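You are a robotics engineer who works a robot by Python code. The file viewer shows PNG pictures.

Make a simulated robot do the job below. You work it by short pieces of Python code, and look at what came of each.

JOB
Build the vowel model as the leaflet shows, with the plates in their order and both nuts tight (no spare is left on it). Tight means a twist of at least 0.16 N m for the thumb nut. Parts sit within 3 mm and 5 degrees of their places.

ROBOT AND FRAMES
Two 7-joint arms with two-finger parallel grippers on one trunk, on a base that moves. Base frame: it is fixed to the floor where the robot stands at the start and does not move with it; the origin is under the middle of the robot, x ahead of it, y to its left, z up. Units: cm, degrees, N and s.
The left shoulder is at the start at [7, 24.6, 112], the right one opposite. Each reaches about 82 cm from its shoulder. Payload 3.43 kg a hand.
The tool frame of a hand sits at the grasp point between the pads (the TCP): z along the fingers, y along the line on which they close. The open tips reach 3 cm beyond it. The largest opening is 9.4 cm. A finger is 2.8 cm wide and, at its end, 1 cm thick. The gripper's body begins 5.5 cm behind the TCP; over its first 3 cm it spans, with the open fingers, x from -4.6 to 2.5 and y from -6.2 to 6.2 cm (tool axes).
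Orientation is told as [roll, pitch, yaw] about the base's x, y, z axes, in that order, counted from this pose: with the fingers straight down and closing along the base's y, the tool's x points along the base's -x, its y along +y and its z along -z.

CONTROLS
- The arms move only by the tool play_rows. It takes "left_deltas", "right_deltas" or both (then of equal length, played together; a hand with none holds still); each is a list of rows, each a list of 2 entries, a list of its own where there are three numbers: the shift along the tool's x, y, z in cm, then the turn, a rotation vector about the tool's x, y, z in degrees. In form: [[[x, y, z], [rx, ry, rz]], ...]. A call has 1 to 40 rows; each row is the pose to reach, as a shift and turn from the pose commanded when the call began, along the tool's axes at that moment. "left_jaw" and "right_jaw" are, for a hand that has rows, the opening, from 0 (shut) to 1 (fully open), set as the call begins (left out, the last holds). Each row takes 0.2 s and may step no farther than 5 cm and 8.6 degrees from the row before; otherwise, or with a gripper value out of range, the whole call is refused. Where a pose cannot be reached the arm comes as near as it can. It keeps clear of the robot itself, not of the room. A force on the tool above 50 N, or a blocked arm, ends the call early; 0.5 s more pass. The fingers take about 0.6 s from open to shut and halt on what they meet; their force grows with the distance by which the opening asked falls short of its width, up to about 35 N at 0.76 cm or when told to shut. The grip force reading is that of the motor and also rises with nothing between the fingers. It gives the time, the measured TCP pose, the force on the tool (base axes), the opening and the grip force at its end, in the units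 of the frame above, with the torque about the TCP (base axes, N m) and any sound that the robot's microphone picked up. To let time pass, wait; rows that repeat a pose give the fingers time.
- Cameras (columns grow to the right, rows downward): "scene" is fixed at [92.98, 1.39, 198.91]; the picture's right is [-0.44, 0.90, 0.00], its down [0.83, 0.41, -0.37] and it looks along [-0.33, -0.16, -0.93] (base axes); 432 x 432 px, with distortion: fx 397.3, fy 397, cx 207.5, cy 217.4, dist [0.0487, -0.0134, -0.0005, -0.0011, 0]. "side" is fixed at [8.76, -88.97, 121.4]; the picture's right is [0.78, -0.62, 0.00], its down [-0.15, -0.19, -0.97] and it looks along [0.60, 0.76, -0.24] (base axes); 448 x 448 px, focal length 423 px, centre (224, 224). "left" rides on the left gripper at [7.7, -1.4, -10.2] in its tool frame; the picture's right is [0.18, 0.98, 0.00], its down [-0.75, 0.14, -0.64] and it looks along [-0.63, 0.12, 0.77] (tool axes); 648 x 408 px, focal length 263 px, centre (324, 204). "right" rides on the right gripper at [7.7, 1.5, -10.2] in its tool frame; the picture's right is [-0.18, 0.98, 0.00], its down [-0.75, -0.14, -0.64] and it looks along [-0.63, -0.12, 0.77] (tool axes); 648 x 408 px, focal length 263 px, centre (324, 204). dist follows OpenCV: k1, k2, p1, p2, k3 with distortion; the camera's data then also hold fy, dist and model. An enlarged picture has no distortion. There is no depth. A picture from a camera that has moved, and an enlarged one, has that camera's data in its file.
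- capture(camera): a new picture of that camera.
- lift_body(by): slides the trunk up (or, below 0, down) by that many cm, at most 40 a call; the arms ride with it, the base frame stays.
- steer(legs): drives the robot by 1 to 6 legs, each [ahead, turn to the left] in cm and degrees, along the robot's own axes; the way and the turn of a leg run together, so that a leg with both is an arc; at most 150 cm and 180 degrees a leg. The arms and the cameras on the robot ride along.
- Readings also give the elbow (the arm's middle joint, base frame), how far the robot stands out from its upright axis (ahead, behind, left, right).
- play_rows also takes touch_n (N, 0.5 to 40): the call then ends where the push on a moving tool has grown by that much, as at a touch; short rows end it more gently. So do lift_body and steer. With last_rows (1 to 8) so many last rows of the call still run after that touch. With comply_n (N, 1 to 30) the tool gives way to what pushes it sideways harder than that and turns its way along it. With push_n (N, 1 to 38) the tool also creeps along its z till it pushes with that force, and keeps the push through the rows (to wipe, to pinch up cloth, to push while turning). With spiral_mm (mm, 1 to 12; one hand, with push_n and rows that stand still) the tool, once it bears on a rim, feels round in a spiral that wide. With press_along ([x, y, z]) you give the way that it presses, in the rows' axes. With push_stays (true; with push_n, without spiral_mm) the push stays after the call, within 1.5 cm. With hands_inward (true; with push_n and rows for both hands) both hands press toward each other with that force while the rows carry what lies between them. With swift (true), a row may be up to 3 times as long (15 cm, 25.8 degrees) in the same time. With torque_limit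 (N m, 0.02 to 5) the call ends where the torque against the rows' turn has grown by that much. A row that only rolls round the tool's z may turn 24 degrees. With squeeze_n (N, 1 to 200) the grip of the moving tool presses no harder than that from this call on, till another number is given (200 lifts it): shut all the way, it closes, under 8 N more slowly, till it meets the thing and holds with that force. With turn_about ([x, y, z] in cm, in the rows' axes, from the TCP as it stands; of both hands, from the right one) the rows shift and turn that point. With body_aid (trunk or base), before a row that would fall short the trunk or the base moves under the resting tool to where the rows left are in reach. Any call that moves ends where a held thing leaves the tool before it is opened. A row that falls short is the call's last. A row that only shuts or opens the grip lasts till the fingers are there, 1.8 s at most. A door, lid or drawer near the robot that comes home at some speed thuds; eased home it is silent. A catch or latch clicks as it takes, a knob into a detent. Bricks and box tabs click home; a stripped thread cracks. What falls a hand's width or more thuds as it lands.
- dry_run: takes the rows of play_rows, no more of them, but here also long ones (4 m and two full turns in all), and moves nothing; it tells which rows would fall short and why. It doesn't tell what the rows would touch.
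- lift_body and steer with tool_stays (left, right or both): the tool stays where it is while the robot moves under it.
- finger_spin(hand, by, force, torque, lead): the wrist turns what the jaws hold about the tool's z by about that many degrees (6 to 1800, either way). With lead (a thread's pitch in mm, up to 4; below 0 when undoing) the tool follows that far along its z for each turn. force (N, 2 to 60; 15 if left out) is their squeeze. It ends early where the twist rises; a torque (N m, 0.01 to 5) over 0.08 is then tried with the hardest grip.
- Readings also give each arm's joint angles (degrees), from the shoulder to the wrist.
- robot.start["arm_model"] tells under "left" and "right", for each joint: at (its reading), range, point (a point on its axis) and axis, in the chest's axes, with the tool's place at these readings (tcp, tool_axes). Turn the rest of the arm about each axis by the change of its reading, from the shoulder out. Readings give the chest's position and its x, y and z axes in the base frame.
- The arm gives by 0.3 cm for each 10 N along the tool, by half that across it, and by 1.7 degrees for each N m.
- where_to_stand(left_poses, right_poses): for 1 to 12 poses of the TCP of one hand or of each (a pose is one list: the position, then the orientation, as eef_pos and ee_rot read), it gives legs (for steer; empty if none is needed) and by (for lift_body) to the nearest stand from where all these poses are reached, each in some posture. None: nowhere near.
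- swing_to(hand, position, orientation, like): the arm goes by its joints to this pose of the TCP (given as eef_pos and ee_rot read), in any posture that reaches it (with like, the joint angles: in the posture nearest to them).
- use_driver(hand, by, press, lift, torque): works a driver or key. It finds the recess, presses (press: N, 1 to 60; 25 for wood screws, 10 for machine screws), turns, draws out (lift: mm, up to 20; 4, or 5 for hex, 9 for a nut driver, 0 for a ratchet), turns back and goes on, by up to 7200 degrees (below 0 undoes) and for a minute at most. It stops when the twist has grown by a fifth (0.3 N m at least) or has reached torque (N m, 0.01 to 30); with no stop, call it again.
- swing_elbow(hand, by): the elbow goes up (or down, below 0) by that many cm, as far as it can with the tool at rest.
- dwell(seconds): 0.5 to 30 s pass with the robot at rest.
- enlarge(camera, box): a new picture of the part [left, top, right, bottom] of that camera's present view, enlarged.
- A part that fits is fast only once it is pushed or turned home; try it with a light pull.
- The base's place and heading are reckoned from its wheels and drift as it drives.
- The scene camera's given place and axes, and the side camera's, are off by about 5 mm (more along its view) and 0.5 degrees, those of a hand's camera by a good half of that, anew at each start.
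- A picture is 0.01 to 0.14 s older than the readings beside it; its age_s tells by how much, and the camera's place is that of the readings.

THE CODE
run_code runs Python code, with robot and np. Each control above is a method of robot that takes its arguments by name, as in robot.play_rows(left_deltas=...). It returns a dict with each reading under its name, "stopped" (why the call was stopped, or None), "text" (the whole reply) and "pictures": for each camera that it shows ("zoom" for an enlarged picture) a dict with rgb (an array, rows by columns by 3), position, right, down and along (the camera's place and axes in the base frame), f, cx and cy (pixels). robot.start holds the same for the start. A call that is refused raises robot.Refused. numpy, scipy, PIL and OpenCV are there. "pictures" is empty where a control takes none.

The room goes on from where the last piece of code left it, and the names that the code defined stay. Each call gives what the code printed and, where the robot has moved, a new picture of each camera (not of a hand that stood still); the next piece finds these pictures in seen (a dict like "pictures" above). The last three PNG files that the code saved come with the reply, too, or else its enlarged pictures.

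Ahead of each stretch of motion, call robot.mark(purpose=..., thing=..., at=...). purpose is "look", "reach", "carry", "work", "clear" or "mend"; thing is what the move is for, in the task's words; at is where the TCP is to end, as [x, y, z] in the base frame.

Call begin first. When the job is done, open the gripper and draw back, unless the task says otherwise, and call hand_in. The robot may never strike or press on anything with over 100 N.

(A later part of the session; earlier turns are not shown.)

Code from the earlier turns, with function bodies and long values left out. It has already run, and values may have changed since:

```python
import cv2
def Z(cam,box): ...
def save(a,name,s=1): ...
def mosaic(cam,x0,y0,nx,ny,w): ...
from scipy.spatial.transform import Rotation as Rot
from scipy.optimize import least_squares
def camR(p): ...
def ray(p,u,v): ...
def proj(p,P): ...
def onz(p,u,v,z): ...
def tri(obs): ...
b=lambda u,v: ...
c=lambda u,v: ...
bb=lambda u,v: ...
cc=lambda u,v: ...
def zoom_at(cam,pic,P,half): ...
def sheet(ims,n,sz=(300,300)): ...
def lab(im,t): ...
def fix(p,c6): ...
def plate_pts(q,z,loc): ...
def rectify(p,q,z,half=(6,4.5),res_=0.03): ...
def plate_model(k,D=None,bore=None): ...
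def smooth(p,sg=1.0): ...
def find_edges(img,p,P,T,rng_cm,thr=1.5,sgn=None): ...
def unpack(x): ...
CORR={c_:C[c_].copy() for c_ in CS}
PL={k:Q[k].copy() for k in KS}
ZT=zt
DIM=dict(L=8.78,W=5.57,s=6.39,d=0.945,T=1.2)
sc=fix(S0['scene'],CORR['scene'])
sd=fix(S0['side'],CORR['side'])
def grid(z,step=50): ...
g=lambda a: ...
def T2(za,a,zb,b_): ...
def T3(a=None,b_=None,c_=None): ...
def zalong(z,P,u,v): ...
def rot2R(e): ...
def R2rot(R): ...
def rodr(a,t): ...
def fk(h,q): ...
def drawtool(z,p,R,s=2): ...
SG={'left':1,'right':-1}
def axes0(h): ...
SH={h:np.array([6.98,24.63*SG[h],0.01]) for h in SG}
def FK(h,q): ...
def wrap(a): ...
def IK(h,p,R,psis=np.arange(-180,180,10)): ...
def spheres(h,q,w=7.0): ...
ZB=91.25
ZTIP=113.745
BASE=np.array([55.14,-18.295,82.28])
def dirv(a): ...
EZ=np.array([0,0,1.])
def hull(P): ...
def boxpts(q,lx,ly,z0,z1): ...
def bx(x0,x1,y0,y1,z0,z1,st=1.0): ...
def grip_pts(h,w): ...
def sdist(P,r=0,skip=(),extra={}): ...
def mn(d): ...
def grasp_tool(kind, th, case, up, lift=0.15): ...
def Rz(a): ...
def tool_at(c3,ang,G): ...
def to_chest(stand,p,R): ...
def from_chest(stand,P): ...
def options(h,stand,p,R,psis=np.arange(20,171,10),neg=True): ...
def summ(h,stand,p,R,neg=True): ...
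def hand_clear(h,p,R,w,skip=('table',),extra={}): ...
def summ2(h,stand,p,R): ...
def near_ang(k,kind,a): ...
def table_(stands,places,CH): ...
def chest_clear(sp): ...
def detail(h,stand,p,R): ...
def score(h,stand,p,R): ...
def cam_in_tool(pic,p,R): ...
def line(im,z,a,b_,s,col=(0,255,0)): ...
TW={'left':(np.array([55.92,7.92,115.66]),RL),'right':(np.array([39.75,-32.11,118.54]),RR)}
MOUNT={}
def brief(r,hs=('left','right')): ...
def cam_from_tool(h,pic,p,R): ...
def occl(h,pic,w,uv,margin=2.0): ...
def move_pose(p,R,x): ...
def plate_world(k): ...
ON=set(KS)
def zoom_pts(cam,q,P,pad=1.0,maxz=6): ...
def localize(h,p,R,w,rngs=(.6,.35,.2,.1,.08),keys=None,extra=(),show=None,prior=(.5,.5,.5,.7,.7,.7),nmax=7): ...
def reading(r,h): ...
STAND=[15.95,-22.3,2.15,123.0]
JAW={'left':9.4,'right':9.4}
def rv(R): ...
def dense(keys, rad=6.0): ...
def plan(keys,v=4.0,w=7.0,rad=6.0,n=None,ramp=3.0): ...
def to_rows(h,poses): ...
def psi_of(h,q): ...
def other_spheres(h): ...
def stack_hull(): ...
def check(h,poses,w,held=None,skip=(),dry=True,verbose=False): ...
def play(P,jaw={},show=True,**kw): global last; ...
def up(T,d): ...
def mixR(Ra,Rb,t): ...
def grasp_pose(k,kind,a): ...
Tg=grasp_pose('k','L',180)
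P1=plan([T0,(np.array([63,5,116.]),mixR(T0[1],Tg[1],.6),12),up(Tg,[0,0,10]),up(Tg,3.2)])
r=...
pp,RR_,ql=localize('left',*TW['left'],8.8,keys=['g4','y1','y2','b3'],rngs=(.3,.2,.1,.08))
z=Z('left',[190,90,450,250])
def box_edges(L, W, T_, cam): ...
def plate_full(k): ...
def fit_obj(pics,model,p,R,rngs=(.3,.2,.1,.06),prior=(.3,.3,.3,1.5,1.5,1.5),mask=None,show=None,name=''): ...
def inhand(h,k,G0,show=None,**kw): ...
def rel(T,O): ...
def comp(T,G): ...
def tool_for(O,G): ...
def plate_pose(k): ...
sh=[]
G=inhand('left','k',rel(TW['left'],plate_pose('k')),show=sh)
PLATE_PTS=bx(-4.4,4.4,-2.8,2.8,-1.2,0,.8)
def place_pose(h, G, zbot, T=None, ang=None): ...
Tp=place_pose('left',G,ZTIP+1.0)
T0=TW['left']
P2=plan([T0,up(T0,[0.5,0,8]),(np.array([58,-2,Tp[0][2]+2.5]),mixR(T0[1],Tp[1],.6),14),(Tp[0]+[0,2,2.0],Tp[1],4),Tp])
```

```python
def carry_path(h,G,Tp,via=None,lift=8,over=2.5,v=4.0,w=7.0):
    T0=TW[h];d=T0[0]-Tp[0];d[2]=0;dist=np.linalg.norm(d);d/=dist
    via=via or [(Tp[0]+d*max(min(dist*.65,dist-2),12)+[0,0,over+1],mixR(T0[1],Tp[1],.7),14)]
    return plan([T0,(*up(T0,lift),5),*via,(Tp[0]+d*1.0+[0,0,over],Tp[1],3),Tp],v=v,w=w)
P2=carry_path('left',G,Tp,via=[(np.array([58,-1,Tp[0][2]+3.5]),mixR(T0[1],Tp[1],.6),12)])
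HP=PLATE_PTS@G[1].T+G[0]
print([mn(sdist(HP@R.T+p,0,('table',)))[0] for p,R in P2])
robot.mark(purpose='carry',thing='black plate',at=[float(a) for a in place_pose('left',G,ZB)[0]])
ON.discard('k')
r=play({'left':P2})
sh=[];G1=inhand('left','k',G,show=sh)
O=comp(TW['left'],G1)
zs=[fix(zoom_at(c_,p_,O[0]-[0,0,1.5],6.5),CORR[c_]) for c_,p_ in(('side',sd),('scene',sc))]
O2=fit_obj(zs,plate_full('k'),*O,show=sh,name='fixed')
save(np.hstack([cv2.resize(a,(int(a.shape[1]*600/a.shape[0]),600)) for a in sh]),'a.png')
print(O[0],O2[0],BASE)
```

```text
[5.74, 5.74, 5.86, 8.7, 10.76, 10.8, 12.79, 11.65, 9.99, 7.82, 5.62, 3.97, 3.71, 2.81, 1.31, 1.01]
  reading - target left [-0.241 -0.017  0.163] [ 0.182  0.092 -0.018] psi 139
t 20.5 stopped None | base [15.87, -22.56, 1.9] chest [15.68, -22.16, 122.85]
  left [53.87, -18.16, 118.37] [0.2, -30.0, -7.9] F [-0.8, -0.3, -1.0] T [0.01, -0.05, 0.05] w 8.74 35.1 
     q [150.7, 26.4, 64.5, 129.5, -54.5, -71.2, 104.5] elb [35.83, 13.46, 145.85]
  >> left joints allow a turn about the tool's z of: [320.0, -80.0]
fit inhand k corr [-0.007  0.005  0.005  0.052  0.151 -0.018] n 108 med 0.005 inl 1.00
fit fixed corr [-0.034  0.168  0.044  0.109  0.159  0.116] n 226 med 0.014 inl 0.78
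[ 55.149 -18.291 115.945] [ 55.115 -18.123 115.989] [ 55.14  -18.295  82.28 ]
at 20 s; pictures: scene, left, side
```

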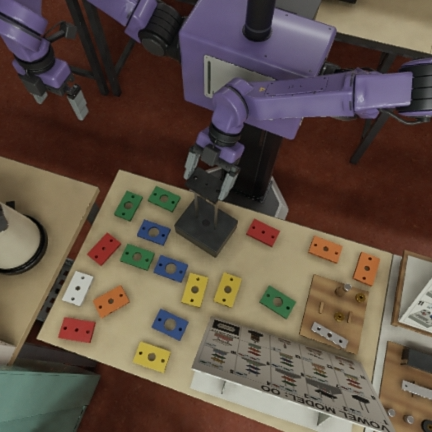

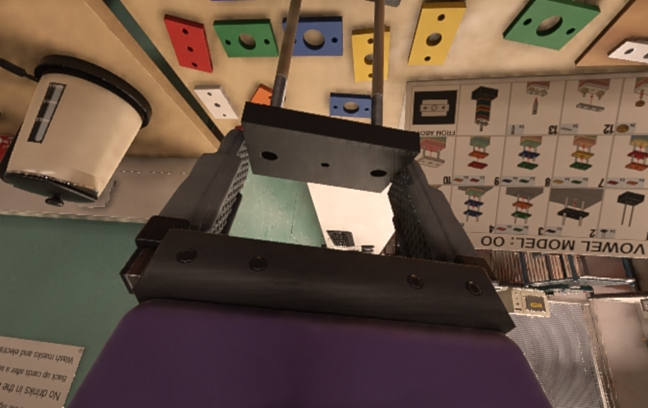

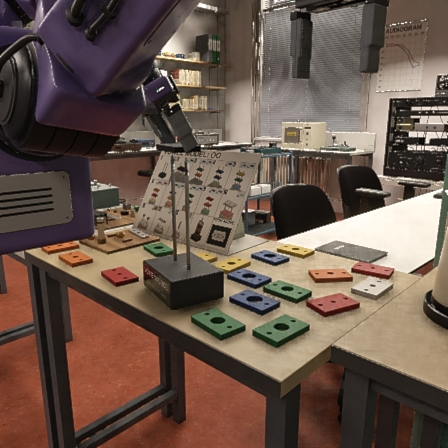

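```python
def rod_xy(): return [BASE[:2]+s*3.192*dirv(BASE[2])[:2] for s in(-1,1)]
RROD=0.395
def rod_edges(cam,z0,z1,n=24):
    out=[]
    for j,c_ in enumerate(rod_xy()):
        d=c_-cam[:2];D_=np.linalg.norm(d);d/=D_;nn=np.array([-d[1],d[0]]);s_=RROD/D_;P=[]
        for z_ in np.linspace(z0,z1,n):
            for sg in(-1,1): P.append([*(c_+RROD*(sg*nn*np.sqrt(1-s_*s_)-d*s_)),z_])
        out.append(('rod%d'%j,np.array(P),np.tile(EZ,(len(P),1))))
    return out
save(np.hstack([cv2.resize(a,(int(a.shape[1]*600/a.shape[0]),600)) for a in sh[1:]]),'b1.png')
cam=TW['left'][0]+TW['left'][1]@MOUNT['left'][0]
pp,RR_,ql=localize('left',*TW['left'],8.8,rngs=(.4,.2,.1,.08),extra=rod_edges(cam,104.5,110),show='b2.png')
print(comp((pp,RR_),G1)[0],rv(comp((pp,RR_),G1)[1]),rv(O2[1]))
pp2,RR2,ql=localize('left',*TW['left'],8.8,rngs=(.4,.2,.1,.08))
print(comp((pp2,RR2),G1)[0],rv(comp((pp2,RR2),G1)[1]))
```

```text
loc left ['b2', 'y2', 'y1', 'g3', 'g4', 'r1', 'b3', 'rod0', 'rod1'] corr [-0.045  0.142 -0.013  0.165  0.112  0.068] n 772 med 0.011 inl 0.90
[ 55.099 -18.141 115.93 ] [ 0.301  0.126 82.338] [ 0.288  0.205 82.386]
loc left ['b2', 'y2', 'y1', 'g3', 'g4', 'r1', 'b3'] corr [-0.064  0.123 -0.019  0.185  0.083  0.083] n 678 med 0.012 inl 0.88
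[ 55.082 -18.159 115.923] [ 0.297  0.088 82.353]
at 20 s; pictures: b1.png, b2.png
```

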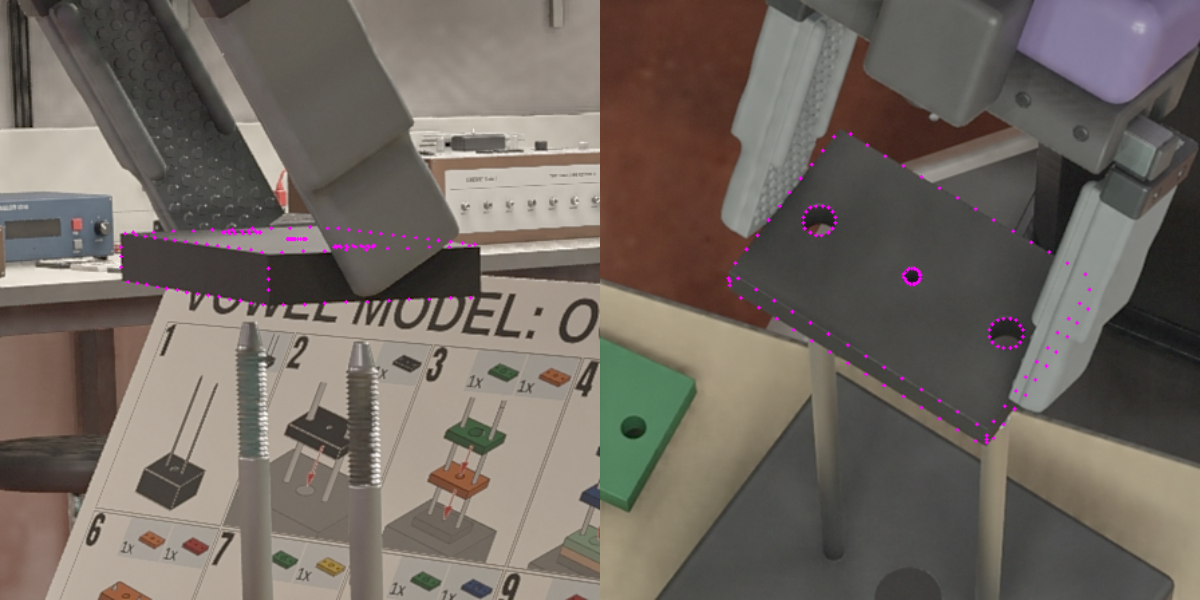

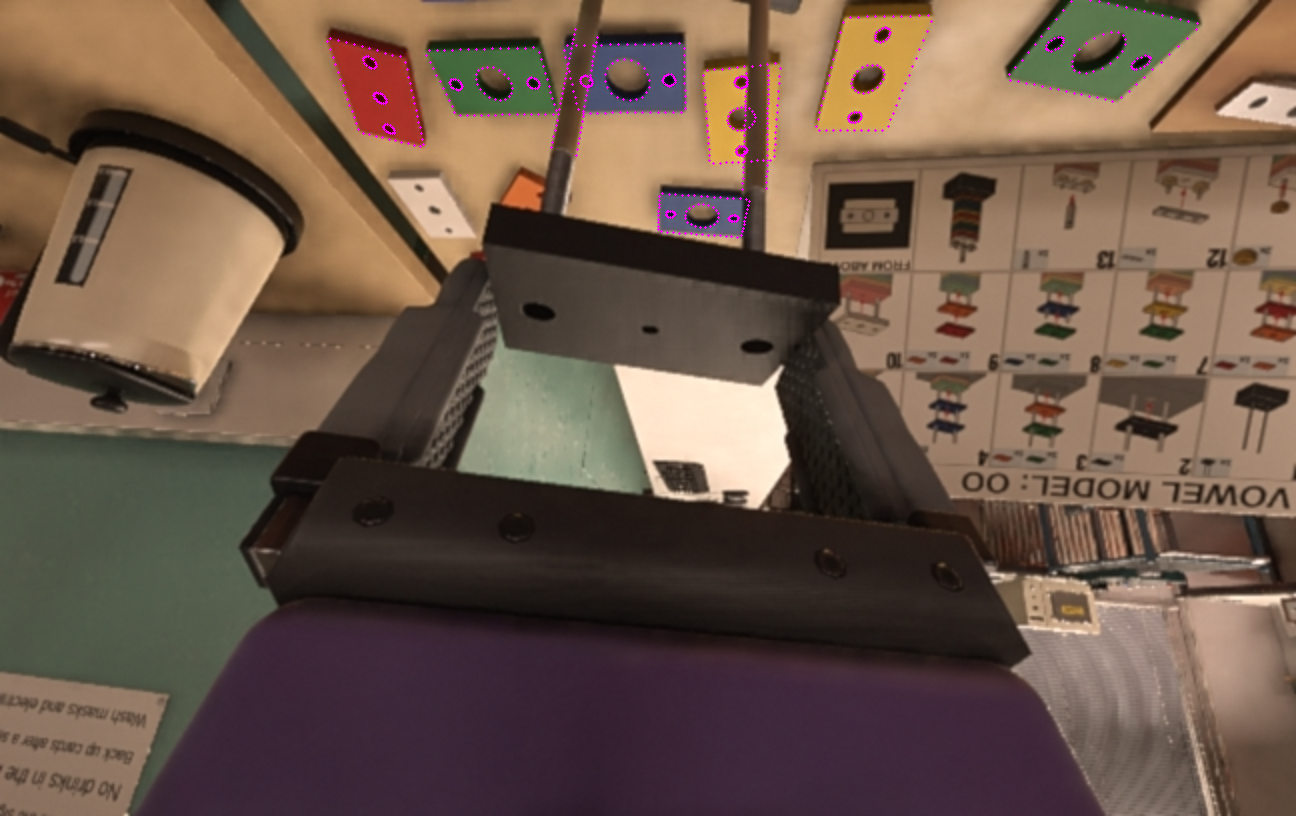

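```python
_n=[0]
def show_(ims,hh=500):
    _n[0]+=1;save(np.hstack([cv2.resize(a,(int(a.shape[1]*hh/a.shape[0]),hh),interpolation=cv2.INTER_CUBIC) for a in ims]),'v%03d.png'%_n[0])
def descend_path(h,G,e,er,zseat,keep=.6,step=1.5):
    # e, er: how far the held part is off from where the commanded pose puts it
    def tgt(z_,f):
        O=comp(place_pose(h,G,z_),G);return tool_for((O[0]-e*f,Rot.from_rotvec(np.radians(-er*f)).as_matrix()@O[1]),G)
    z0=comp(TW[h],G)[0][2]-1.2;zs=[z0-.15,z0-.45,z0-.9];n=int(np.ceil((zs[-1]-zseat-.5)/step))
    zs+=list(np.linspace(zs[-1],zseat+.5,n+1)[1:])+[zseat+.2,zseat+.05,zseat]
    return [tgt(z_,1-(1-keep)*np.clip((ZTIP-1.5-z_)/(ZTIP-1.5-ZB),0,1)) for z_ in zs]
G=G1;e=(O2[0]+comp((pp,RR_),G)[0])/2-O[0];er=(rv(O2[1]@O[1].T)+rv(RR_@TW['left'][1].T))/2;print(e,er)
P3=descend_path('left',G,e,er,ZB+0.02)
r=play({'left':P3},touch_n=5)
def measure_held(h,k,G,show=True,cams=('side','scene')):
    sh=[];G1=inhand(h,k,G,show=sh);O=comp(TW[h],G1)
    zs=[fix(zoom_at(c_,{'side':sd,'scene':sc}[c_],O[0]-[0,0,1.0],6.5),CORR[c_]) for c_ in cams]
    O2=fit_obj(zs,plate_full(k),*O,show=sh,name='fixed')
    if show: show_(sh[1:] if show==True else sh,420)
    print('  plate at',O2[0],rv(O2[1]@Rz(-BASE[2])),'base',BASE)
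    return G1,O,O2
G1,O,O2=measure_held('left','k',G)
pp,RR_,ql=localize('left',*TW['left'],8.8,rngs=(.3,.2,.1,.08))
print(comp((pp,RR_),G1)[0])
```

```text
[-0.042  0.159  0.015] [0.137 0.135 0.092]
  reading - target left [-0.268 -0.08   0.151] [-0.251 -0.008 -0.025] psi 137
t 30.7 stopped None | base [15.87, -22.56, 1.9] chest [15.67, -22.19, 122.85]
  left [53.85, -18.32, 94.87] [-0.3, -30.4, -7.7] F [0.6, -0.7, -0.5] T [0.01, -0.03, 0.02] w 8.74 35.0 
     q [122.8, 6.5, 45.0, 130.0, -108.4, -60.3, 142.4] elb [47.08, 4.56, 136.68]
  >> left joints allow a turn about the tool's z of: [130.0, -40.0]
fit inhand k corr [ 0.009 -0.008 -0.019 -0.034 -0.314  0.024] n 101 med 0.009 inl 0.87
fit fixed corr [ 0.001  0.139  0.017 -0.153  0.315  0.175] n 206 med 0.016 inl 0.72
  plate at [ 55.148 -18.257  92.49 ] [-0.237 -0.083  0.117] base [ 55.14  -18.295  82.28 ]
loc left ['b2', 'b1', 'y1', 'g4', 'b3', 'r1', 'g1'] corr [ 0.015  0.124  0.008 -0.243  0.169  0.112] n 466 med 0.009 inl 0.92
[ 55.156 -18.28   92.479]
at 31 s; pictures: scene, left, side, v001.png
```

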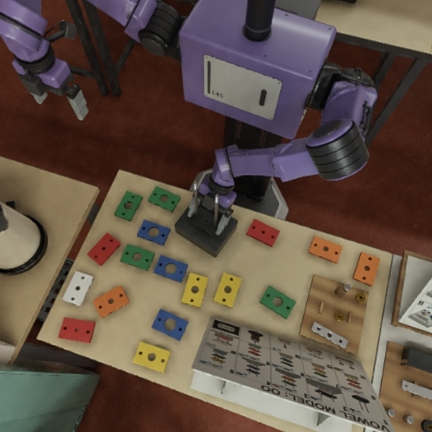

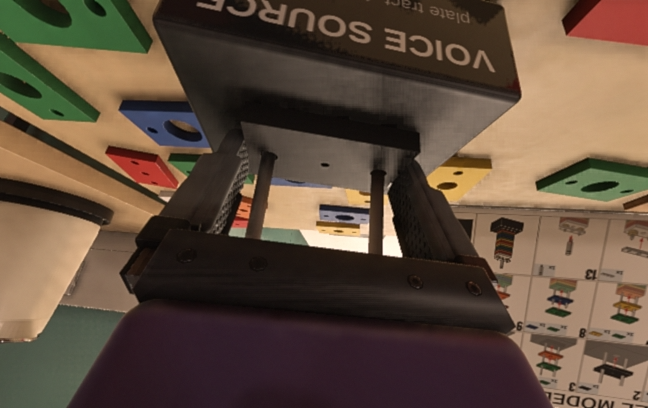

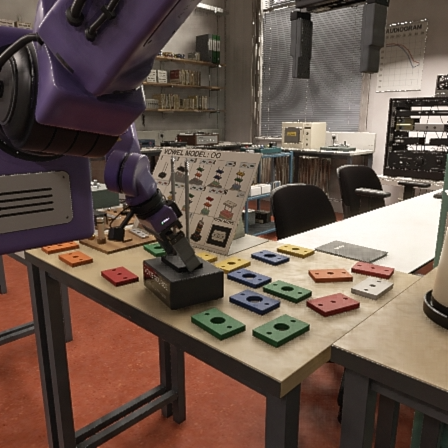

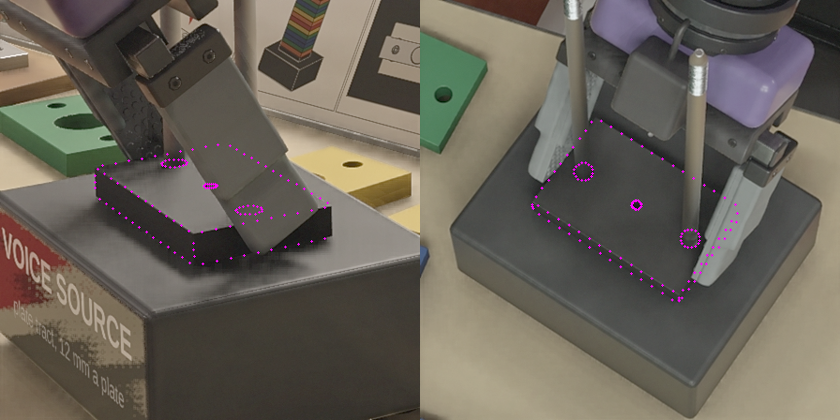

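```python
def udir(T):
    u=-T[1][:,2].copy();u[2]=0;return u/np.linalg.norm(u)
def out_key(h,back=4.5,rise=3.5,r_=2.5):
    T=TW[h];return (T[0]+udir(T)*back+[0,0,rise],T[1],r_)
NST=1
TgL=grasp_pose('g4','L',180);TgR=grasp_pose('o1','L',-120)
T0=TW['left'];k1=out_key('left',4.0,4.0,2)
PLf=plan([T0,k1,(k1[0]+[1,12,1],T0[1],5),(*up(TgL,[-1,0,9]),6),up(TgL,3.2)],v=3.5)
check('left',PLf,9.4,skip=('table',))
T0=TW['right']
PRt=plan([T0,(np.array([78,-38,108.]),mixR(T0[1],TgR[1],.8),14),(*up(TgR,9),5),up(TgR,3.2)])
check('right',PRt,9.4,skip=('table',),verbose=True)
```

```text
check left 15 rows; hand (0.14, 'stack', 0) held None arm (-99, 'noIK', 4, 0) other 32.4 psi 137 -> 110 [ 110   70   42  118 -115  -47   70]
  dry: left hand would fall short: row 5, 6, 7, 8, 9 (row 5: joint 4 at its end (1 is at the shoulder); short by 3.3 cm and 0.0 degrees; another posture of the arm reaches the last pose; with body_aid the robot looks for a place from which the rows are in reach)
0 [ 57.02  -52.526 129.238] 100 [ 162   63   50  107   -4 -136   89] (np.float64(22.28), 'chest')
1 [ 58.243 -51.679 128.   ] 100 [ 158   63   52  107  -10 -131   84] (np.float64(22.24), 'chest')
2 [ 60.425 -50.168 125.791] 100 [ 150   63   57  108  -18 -123   76] (np.float64(22.15), 'chest')
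3 [ 62.814 -48.514 123.373] 100 [ 142   62   61  107  -26 -115   68] (np.float64(22.03), 'chest')
4 [ 65.203 -46.861 120.955] 100 [ 135   61   65  106  -33 -107   60] (np.float64(21.87), 'chest')
5 [ 67.591 -45.207 118.537] 100 [ 128   59   68  105  -39 -100   52] (np.float64(21.69), 'chest')
6 [ 69.979 -43.555 116.117] 100 [121  57  70 102 -45 -93  44] (np.float64(21.47), 'chest')
7 [ 72.356 -41.929 113.668] 100 [115  54  72  99 -50 -87  36] (np.float64(21.19), 'chest')
8 [ 74.715 -40.344 111.177] 100 [110  51  74  95 -53 -81  28] (19.31, 'lamp')
9 [ 77.049 -38.814 108.628] 100 [105  47  75  89 -56 -75  20] (17.13, 'lamp')
10 [ 79.348 -37.362 106.003] 100 [100  43  76  83 -57 -70  12] (15.2, 'lamp')
11 [ 81.585 -36.035 103.261] 100 [ 96  38  77  76 -57 -66   3] (13.62, 'lamp')
12 [ 83.731 -34.852 100.384] 100 [ 91  33  78  68 -56 -62  -6] (12.55, 'lamp')
13 [ 85.323 -33.978  97.084] 100 [ 87  28  78  59 -54 -59 -14] (12.05, 'lamp')
14 [ 85.978 -33.618  93.773] 100 [ 83  25  78  53 -53 -57 -20] (12.08, 'lamp')
15 [ 86.03 -33.59  91.93] 100 [ 81  24  78  50 -53 -55 -23] (12.09, 'lamp')
16 [ 86.03  -33.59   91.604] 100 [ 81  23  78  50 -53 -55 -23] (12.09, 'lamp')
check right 17 rows; hand (2.2, 'p_o1', 16) held None arm (12.05, 'lamp', 13, 100) other 22.1 psi 106 -> 100 [ 81  23  78  50 -53 -55 -23]
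  dry: every row is in reach
at 31 s; pictures: scene, side
```

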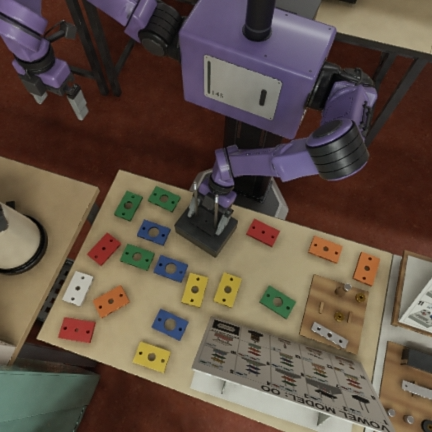

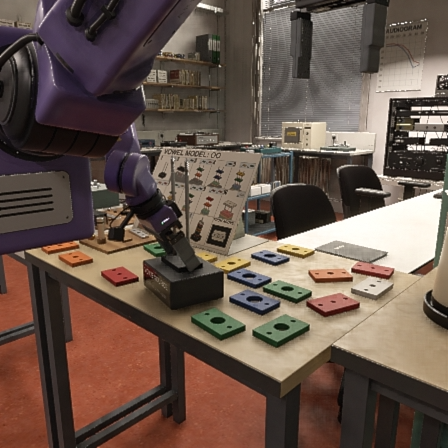

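```python
def tilt(R,deg,u=None):
    # lean the hand further toward its side u by deg
    if u is None: u=udir((None,R))
    return rodr(np.cross(EZ,u),np.radians(deg))@R
def wdist(h,poses): return np.round([np.linalg.norm(to_chest(STAND,p-19*R[:,2],R)[0]-SH[h]) for p,R in poses],0).astype(int)
print(np.linalg.norm(FK('left',[0,0,0,144,0,0,0])['W']-SH['left']))
T0=TW['left'];k1=out_key('left',3.8,2.6,1.5);k1=(k1[0],tilt(k1[1],-6),1.5)
PLf=plan([T0,k1,(k1[0]+[1.2,13,-.5],tilt(T0[1],-22),4),(*up(TgL,[-1,0,8]),5),up(TgL,3.2)],v=3.5)
print(wdist('left',PLf))
def prof(h,poses,w,keys,held=None):
    P0=np.vstack(grip_pts(h,w)) if held is None else held
    ex=stack_hull()
    for k in keys: print('  ',k,[round(sdist(P0@R.T+p,0,(),ex)[k],1) for p,R in poses])
prof('left',PLf,9.4,['rodR','rodL','stack'])
check('left',PLf,9.4,skip=('table',))
```

```text
25.284009663466954
[32 31 29 28 28 28 29 29 30 31 33 34 36 37 37]
   rodR [1.1, 1.2, 2.0, 2.8, 5.4, 8.1, 10.9, 13.5, 16.2, 18.9, 21.7, 24.2, 25.5, 25.7, 25.7]
   rodL [1.0, 1.0, 2.6, 2.2, 2.7, 3.3, 5.0, 7.2, 9.8, 12.5, 15.3, 17.8, 19.1, 19.3, 19.3]
   stack [0.1, 0.1, 1.8, 1.8, 1.7, 1.7, 3.7, 6.1, 8.9, 11.6, 14.4, 16.9, 18.2, 18.4, 18.4]
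check left 15 rows; hand (0.14, 'stack', 0) held None arm (6.09, 'rodL', 4, 140) other 32.7 psi 137 -> 140 [ 132   45   10  118 -130  -25   96]
  dry: every row is in reach
at 31 s; pictures: scene, side
```

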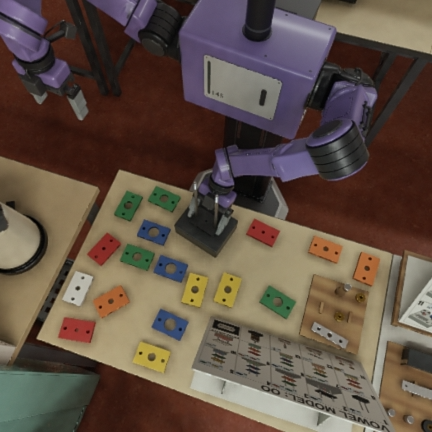

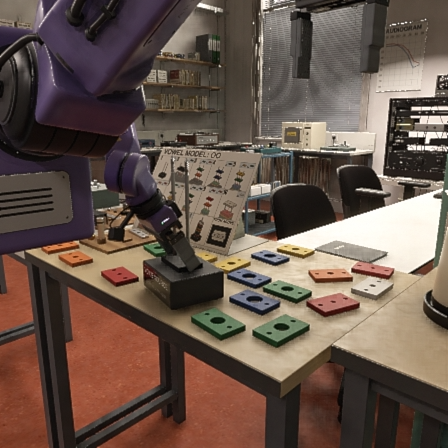

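```python
def plan(keys,v=4.0,w=7.0,rad=6.0,n=None,ramp=2.5,slow=(0,0)):
    D,Rm=dense(keys,rad);d=np.diff(D,axis=0);dl=np.linalg.norm(d[:,:3],axis=1);sl=np.cumsum(dl);wt=np.ones(len(dl))
    for dist,x_ in((slow[0],sl),(slow[1],sl[-1]-sl)):
        if dist: wt=np.maximum(wt,1+1.4*np.clip((dist*1.5-x_)/dist,0,1))
    s=np.concatenate([[0],np.cumsum(np.maximum(wt*dl/v,np.linalg.norm(d[:,3:],axis=1)/w)+1e-9)])
    N=n or max(2,int(np.ceil(s[-1]+min(ramp,s[-1]*1.0+1))));rp=min(ramp,N/2)
    t=np.linspace(0,N,20*N+1);vel=np.minimum(1,np.minimum(t,N-t)/rp);vel=vel*vel*(3-2*vel);u=np.cumsum(vel);u=u/u[-1]*s[-1];u=u[20::20]
    V=np.stack([np.interp(u,s,D[:,i]) for i in range(6)],1)
    return [(a[:3],Rot.from_rotvec(np.radians(a[3:])).as_matrix()@Rm) for a in V]
def lagged(h,poses):
    # the path as a lagging arm would cut it, sampled finely
    Ps=[TW[h]]+list(poses);F=[]
    for a,b_ in zip(Ps[:-1],Ps[1:]): F+=[(a[0]+(b_[0]-a[0])*t,mixR(a[1],b_[1],t)) for t in(.25,.5,.75,1)]
    cur=TW[h];out=[]
    for p,R in F: cur=(cur[0]+(p-cur[0])*.4,mixR(cur[1],R,.4));out.append(cur)
    return out
def prof(h,poses,w,keys,held=None):
    P0=np.vstack(grip_pts(h,w)) if held is None else held
    ex=stack_hull();D=[sdist(P0@R.T+p,0,(),ex) for p,R in lagged(h,poses)]
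    for k in keys: print('  ',k,[round(min(d[k] for d in D[i:i+4]),1) for i in range(0,len(D),4)])
k1=out_key('left',4.2,2.8,1.5);k1=(k1[0],tilt(k1[1],-5),1.5)
PLf=plan([T0,k1,(k1[0]+[1.2,13,-.2],tilt(T0[1],-22),4),(*up(TgL,[-1,0,8]),5),up(TgL,3.2)],slow=(7,0))
prof('left',PLf,9.4,['rodR','rodL','stack']);print(wdist('left',PLf))
T0=TW['right'];PRt=plan([T0,(np.array([78,-38,108.]),mixR(T0[1],TgR[1],.8),14),(*up(TgR,9),5),up(TgR,3.2)],n=max(17,len(PLf)))
assert 'every row' in robot.dry_run(left_deltas=to_rows('left',PLf))['text']
robot.mark(purpose='clear',thing='black plate',at=[float(a) for a in k1[0]])
r=play({'left':[TW['left']]},jaw={'left':9.4},show=False)
robot.mark(purpose='reach',thing='orange plate',at=[float(a) for a in TgR[0]])
r=play({'left':PLf,'right':PRt},jaw={'right':9.4})
LOC={}
for h in SG: LOC[h]=localize(h,*TW[h],9.4)
```

```text
rodR [1.1, 1.1, 1.2, 1.3, 1.9, 2.4, 3.4, 6.3, 9.4, 12.6, 15.8, 19.1, 22.3, 24.7, 25.5]
   rodL [1.0, 1.0, 1.0, 1.2, 2.3, 2.7, 2.6, 3.0, 4.1, 6.4, 9.4, 12.7, 15.9, 18.3, 19.1]
   stack [0.1, 0.1, 0.1, 0.5, 1.6, 1.9, 2.1, 1.9, 2.0, 5.1, 8.5, 11.8, 15.0, 17.4, 18.2]
[32 31 30 29 28 28 27 28 29 30 31 33 36 37 37]
  reading - target left [-0.219  0.043  0.166] [-0.097 -0.09   0.131] psi 125
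  reading - target right [-0.31  -0.15   0.096] [ 0.178  0.09  -0.35 ] psi 103
t 35.2 stopped None | base [15.87, -22.56, 1.9] chest [15.66, -22.16, 122.9]
  left [64.51, 9.89, 91.77] [-0.1, -30.1, -6.2] F [0.1, 0.9, -0.6] T [0.01, -0.03, 0.03] w 9.39 0.0 
     q [126.0, 58.3, 20.9, 118.2, -119.7, -36.1, 80.2] elb [35.45, 26.99, 130.38]
  right [85.72, -33.74, 91.7] [0.2, -30.1, 56.6] F [-0.3, 0.0, -0.3] T [0.03, 0.0, 0.0] w 9.42 0.1 
     q [82.3, 23.3, 75.1, 50.1, -50.4, -53.9, -23.8] elb [51.52, -54.67, 118.42]
  >> left joints allow a turn about the tool's z of: [310.0, -100.0]
  >> right joints allow a turn about the tool's z of: [230.0, -150.0]
loc left ['g4', 'y2', 'y1', 'b3', 'r2', 'o1'] corr [ 0.006  0.065  0.009 -0.074  0.06   0.17 ] n 515 med 0.009 inl 0.97
loc right ['o1', 'w', 'r2', 'y3', 'y1', 'y2'] corr [-0.047 -0.041  0.028  0.064 -0.106 -0.291] n 426 med 0.008 inl 0.96
at 35 s; pictures: scene, right, left, side, 246_zoom.png, 247_zoom.png, 248_zoom.png
```

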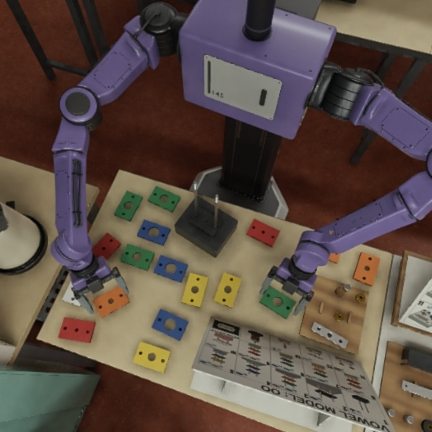

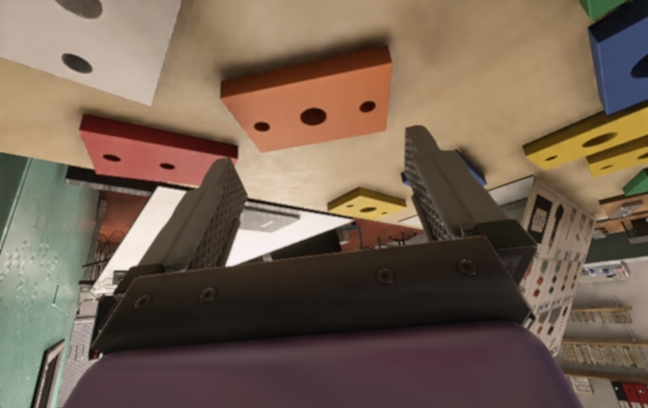

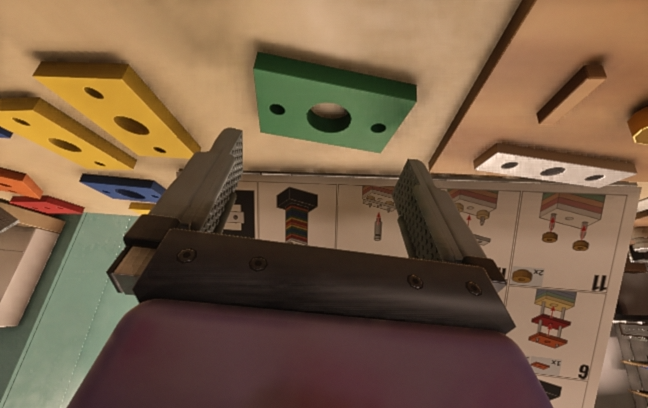

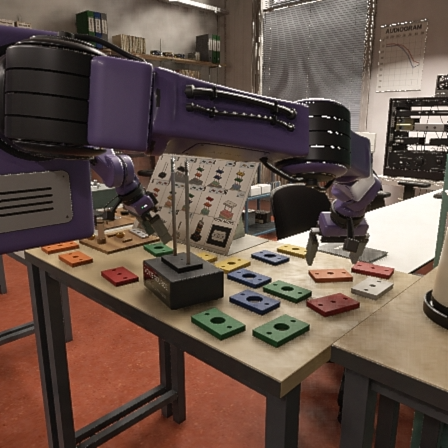

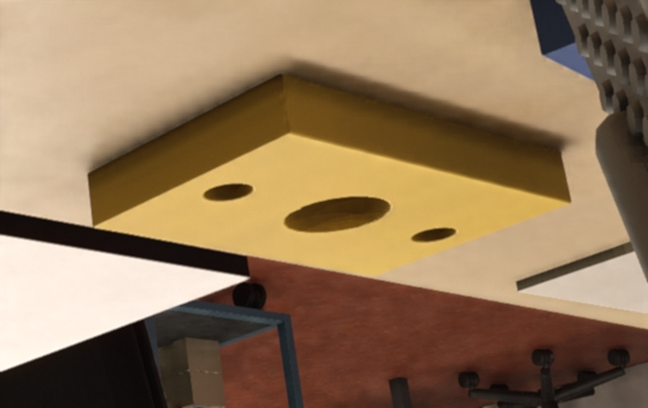

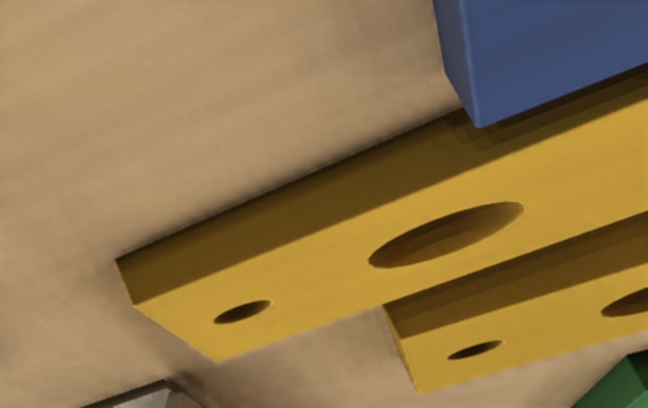

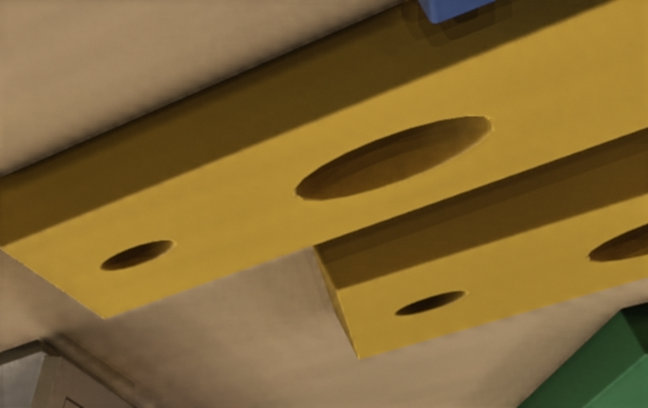

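```python
def err(h,L_): return L_[0]-TW[h][0],rv(L_[1]@TW[h][1].T)
def corrected(T,e,er,f=1.0): return T[0]-e*f,Rot.from_rotvec(np.radians(-er*f)).as_matrix()@T[1]
HELD={}
def grasp(h,k,Tg,L_,n=6):
    e,er=err(h,L_);assert np.linalg.norm(e)<.6 and L_[2][1]>.7,(e,L_[2])
    r=play({h:plan([TW[h],corrected(Tg,e,er*.6)],n=n,ramp=2)},touch_n=5,show=False)
    if r['stopped']: brief(r,[h]);raise RuntimeError('touch on the way down')
    r=play({h:[TW[h]]},jaw={h:0},show=False);print('grip',r[h+'_gripper_width'],r[h+'_finger_force'],r[h+'_force'])
    sh=[];G=inhand(h,k,rel(Tg,plate_pose(k)),show=sh);print('  in hand',G[0]);ON.discard(k);HELD[h]=(k,G)
    return sh
def measure_base(show=False,z0=None,z1=110.0):
    global BASE
    z0=z0 or max(ZB+1.2*NST+1.5,96);pics=[]
    for c_,p_ in(('side',sd),('scene',sc)):
        pics.append(fix(zoom_at(c_,p_,[*BASE[:2],(z0+z1)/2],(z1-z0)/2+1.5 if c_=='side' else 6.5),CORR[c_]))
    B0=BASE.copy()
    def model(cam):
        camw=Rz(B0[2])@cam+[*B0[:2],0];E=rod_edges(camw,z0,z1);P=np.vstack([e[1] for e in E]);return (P-[*B0[:2],0])@Rz(B0[2]),np.vstack([e[2] for e in E])
    sh=[];p,R=fit_obj(pics,model,np.array([*B0[:2],0]),Rz(B0[2]),prior=(.5,.5,1e-3,1e-4,1e-4,2),rngs=(.25,.15,.1),show=sh,name='base')
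    return np.array([p[0],p[1],B0[2]+rv(R@Rz(-B0[2]))[2]]),sh
Bm,shb=measure_base();print(Bm,BASE)
robot.mark(purpose='reach',thing='orange plate',at=[float(a) for a in TgR[0]])
sh=grasp('right','o1',TgR,LOC['right'])
G=HELD['right'][1];Tp=place_pose('right',G,ZTIP+1.0,ang=172);T0=TW['right']
P2=carry_path('right',G,Tp);HP=PLATE_PTS@G[1].T+G[0]
check('right',P2,8.8,held=HP,skip=('table',),verbose=False);prof('right',P2,8.8,['rodR','rodL'],HP);print(wdist('right',P2))
show_(sh+shb,350)
```

```text
fit base corr [-0.003 -0.005 -0.    -0.    -0.     0.114] n 190 med 0.013 inl 0.78
[ 55.137 -18.3    82.394] [ 55.14  -18.295  82.28 ]
grip 8.76 35.4 [-1.4, 0.0, 0.4]
fit inhand o1 corr [-0.064 -0.028  0.088  0.08   0.447  0.159] n 110 med 0.006 inl 0.97
  in hand [ 0.143 -0.028  2.622]
check right 17 rows; hand (1.49, 'p_r2', 0) held (1.01, 'rodR', 16) arm (np.float64(9.12), 'chest', 16, 110) other 19.7 psi 103 -> 110 [ 116   14   92  117  -51 -120  151]
  dry: every row is in reach
   rodR [28.6, 28.6, 28.3, 27.5, 26.0, 24.3, 22.7, 21.0, 18.9, 16.5, 13.8, 11.2, 8.3, 5.3, 3.4, 2.0, 1.2]
   rodL [30.8, 30.8, 30.6, 29.6, 28.1, 26.3, 24.6, 22.7, 20.4, 17.7, 14.8, 11.6, 8.2, 5.1, 3.4, 2.0, 1.2]
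[60 59 58 56 53 51 49 48 47 45 44 42 41 40 39 38 38]
at 38 s; pictures: scene, right, side, v002.png
```

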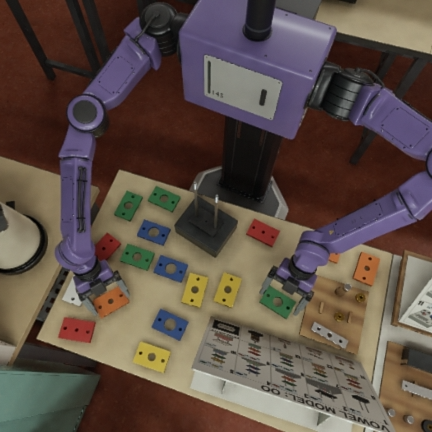

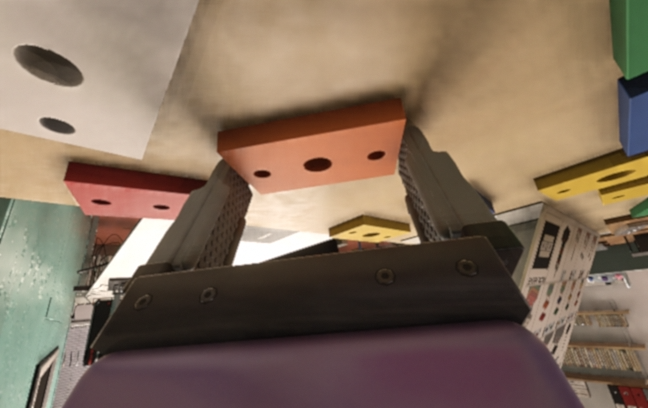

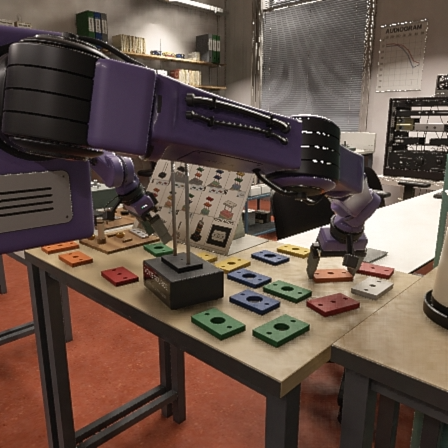

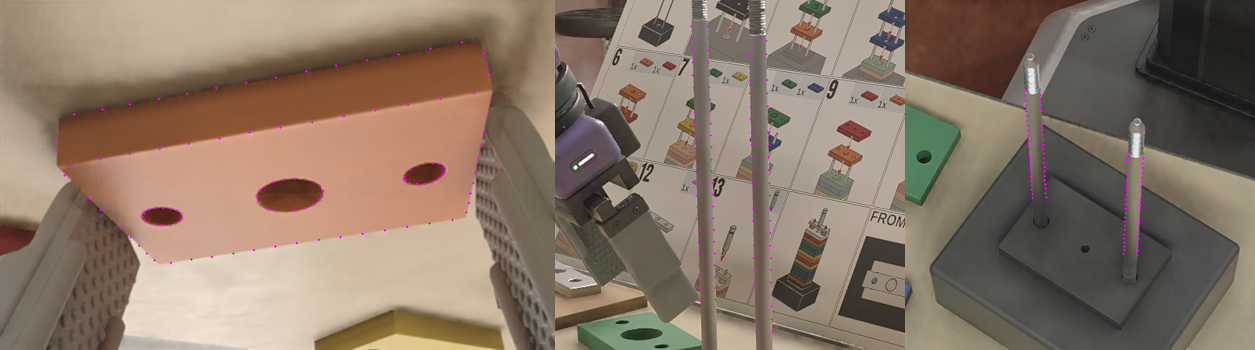

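```python
def dry(h,poses):
    t=robot.dry_run(**{h+'_deltas':to_rows(h,poses)})['text']
    if 'every row' not in t: print('DRY:',t[:500])
    return 'every row' in t
def down_rows(h,G,ang,n=8):
    return [place_pose(h,G,z_,ang=ang) for z_ in np.linspace(ZTIP,ZB+1.2*NST,n)]
def over_rods(h,z0=None):
    k,G=HELD[h];G1,O,O2=measure_held(h,k,G);HELD[h]=(k,G1)
    cam=TW[h][0]+TW[h][1]@MOUNT[h][0]
    L_=localize(h,*TW[h],JAW[h],rngs=(.4,.2,.1,.08),extra=rod_edges(cam,max(104.5,ZB+1.2*NST+1),110) if NST<14 else ())
    O3=comp(L_[:2],G1);print('  by hand camera',O3[0],rv(O3[1]@Rz(-BASE[2])),'diff',O3[0]-O2[0])
    e=(O2[0]+O3[0])/2-O[0];er=(rv(O2[1]@O[1].T)+rv(O3[1]@O[1].T))/2
    print('  e',e,er);return e,er,np.linalg.norm(O3[0]-O2[0])
assert dry('right',P2+down_rows('right',G,172))
detail('right',STAND,*place_pose('right',G,ZB+1.2,ang=172))
robot.mark(purpose='carry',thing='orange plate',at=[float(a) for a in place_pose('right',G,ZB+1.2*NST,ang=172)[0]])
r=play({'right':P2})
e,er,df=over_rods('right')
```

```text
30 [  29    7  114  117 -115 -155  140] (np.float64(5.24), 'chest') 9
    50 [  46   12  103  117 -101 -148  152] (6.29, 'rodR') 16
    70 [  65   14   90  117  -95 -134  156] (6.29, 'rodR') 16
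    90 [  83   12   77  117  -91 -116  157] (6.29, 'rodR') 15
    110 [100   6  65 117 -88 -98 157] (6.29, 'rodR') 15
    130 [116  -3  56 117 -85 -79 156] (6.29, 'rodR') 16
    150 [130 -14  50 117 -82 -60 154] (6.29, 'rodR') 9
  reading - target right [-0.199 -0.081  0.332] [0.202 0.122 0.144] psi 153
t 42.1 stopped None | base [15.87, -22.56, 1.9] chest [15.67, -22.23, 122.78]
  right [53.75, -18.19, 118.61] [0.2, -30.3, -7.5] F [-0.3, 0.4, -0.4] T [-0.02, -0.01, 0.01] w 8.76 35.0 
     q [154.6, 6.9, 65.2, 116.6, -42.5, -75.7, 124.1] elb [37.03, -46.95, 148.53]
  >> right joints allow a turn about the tool's z of: [60.0, -350.0]
fit inhand o1 corr [-0.008  0.008  0.015  0.162  0.087  0.123] n 110 med 0.007 inl 0.99
fit fixed corr [-0.034  0.096  0.182  0.255  0.012  0.397] n 222 med 0.013 inl 0.82
  plate at [ 55.121 -18.192 116.118] [0.19  0.109 0.21 ] base [ 55.14  -18.295  82.28 ]
loc right ['b2', 'y1', 'g3', 'b1', 'r1', 'b3', 'y3', 'rod0', 'rod1'] corr [-0.024  0.078  0.149 -0.044 -0.001  0.216] n 677 med 0.009 inl 0.86
  by hand camera [ 55.132 -18.208 116.085] [-0.109  0.096  0.028] diff [ 0.011 -0.015 -0.033]
  e [-0.029  0.089  0.166] [0.106 0.006 0.307]
at 42 s; pictures: scene, right, side, v003.png
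```

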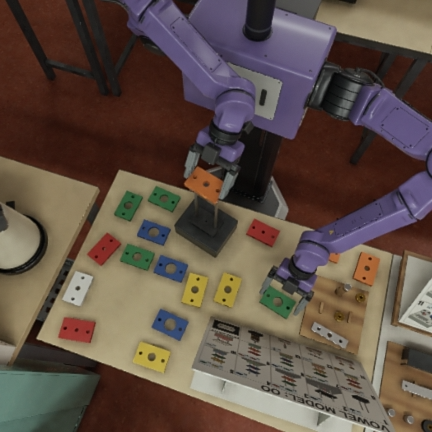

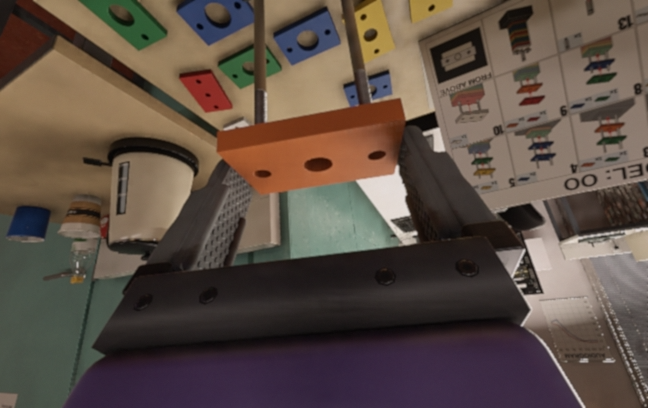

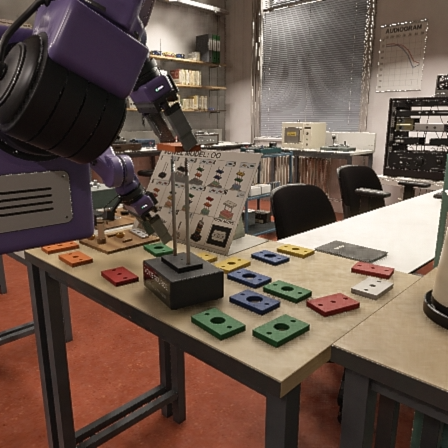

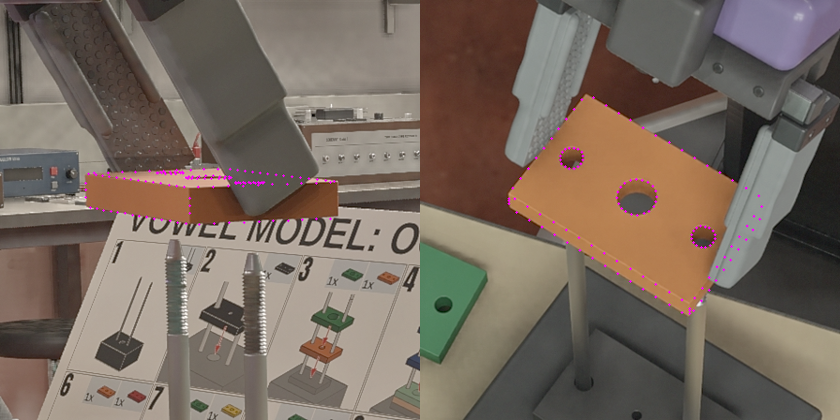

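```python
def lower(h,e,er,keep=.85,touch=5):
    k,G=HELD[h];zs=ZB+1.2*NST
    r=play({h:descend_path(h,G,e,er,zs+0.02,keep=keep)},touch_n=touch,show=False);brief(r,[h])
    G1,O,O2=measure_held(h,k,G);gap=O2[0][2]-1.2-zs;print('  gap %.2f'%gap,'off',O2[0][:2]-BASE[:2])
    return gap
gap=lower('right',e,er)
```

```text
t 51.9 stopped None | base [15.87, -22.56, 1.9] chest [15.7, -22.22, 122.73]
  right [53.8, -18.18, 96.0] [0.1, -30.4, -8.0] F [0.2, 0.0, -0.7] T [-0.01, -0.03, -0.03] w 8.76 34.9 
     q [130.9, -13.3, 49.5, 117.7, -81.5, -59.6, 153.6] elb [45.34, -36.94, 139.5]
  >> right joints allow a turn about the tool's z of: [10.0, -320.0]
fit inhand o1 corr [ 0.003 -0.007 -0.003 -0.319 -0.068 -0.245] n 108 med 0.010 inl 0.92
fit fixed corr [ 0.006  0.1    0.121  0.121  0.511 -0.391] n 213 med 0.014 inl 0.74
  plate at [ 55.165 -18.277  93.65 ] [ 0.171  0.418 -0.282] base [ 55.14  -18.295  82.28 ]
  gap 0.00 off [0.025 0.018]
at 52 s; pictures: scene, right, side, v004.png
```

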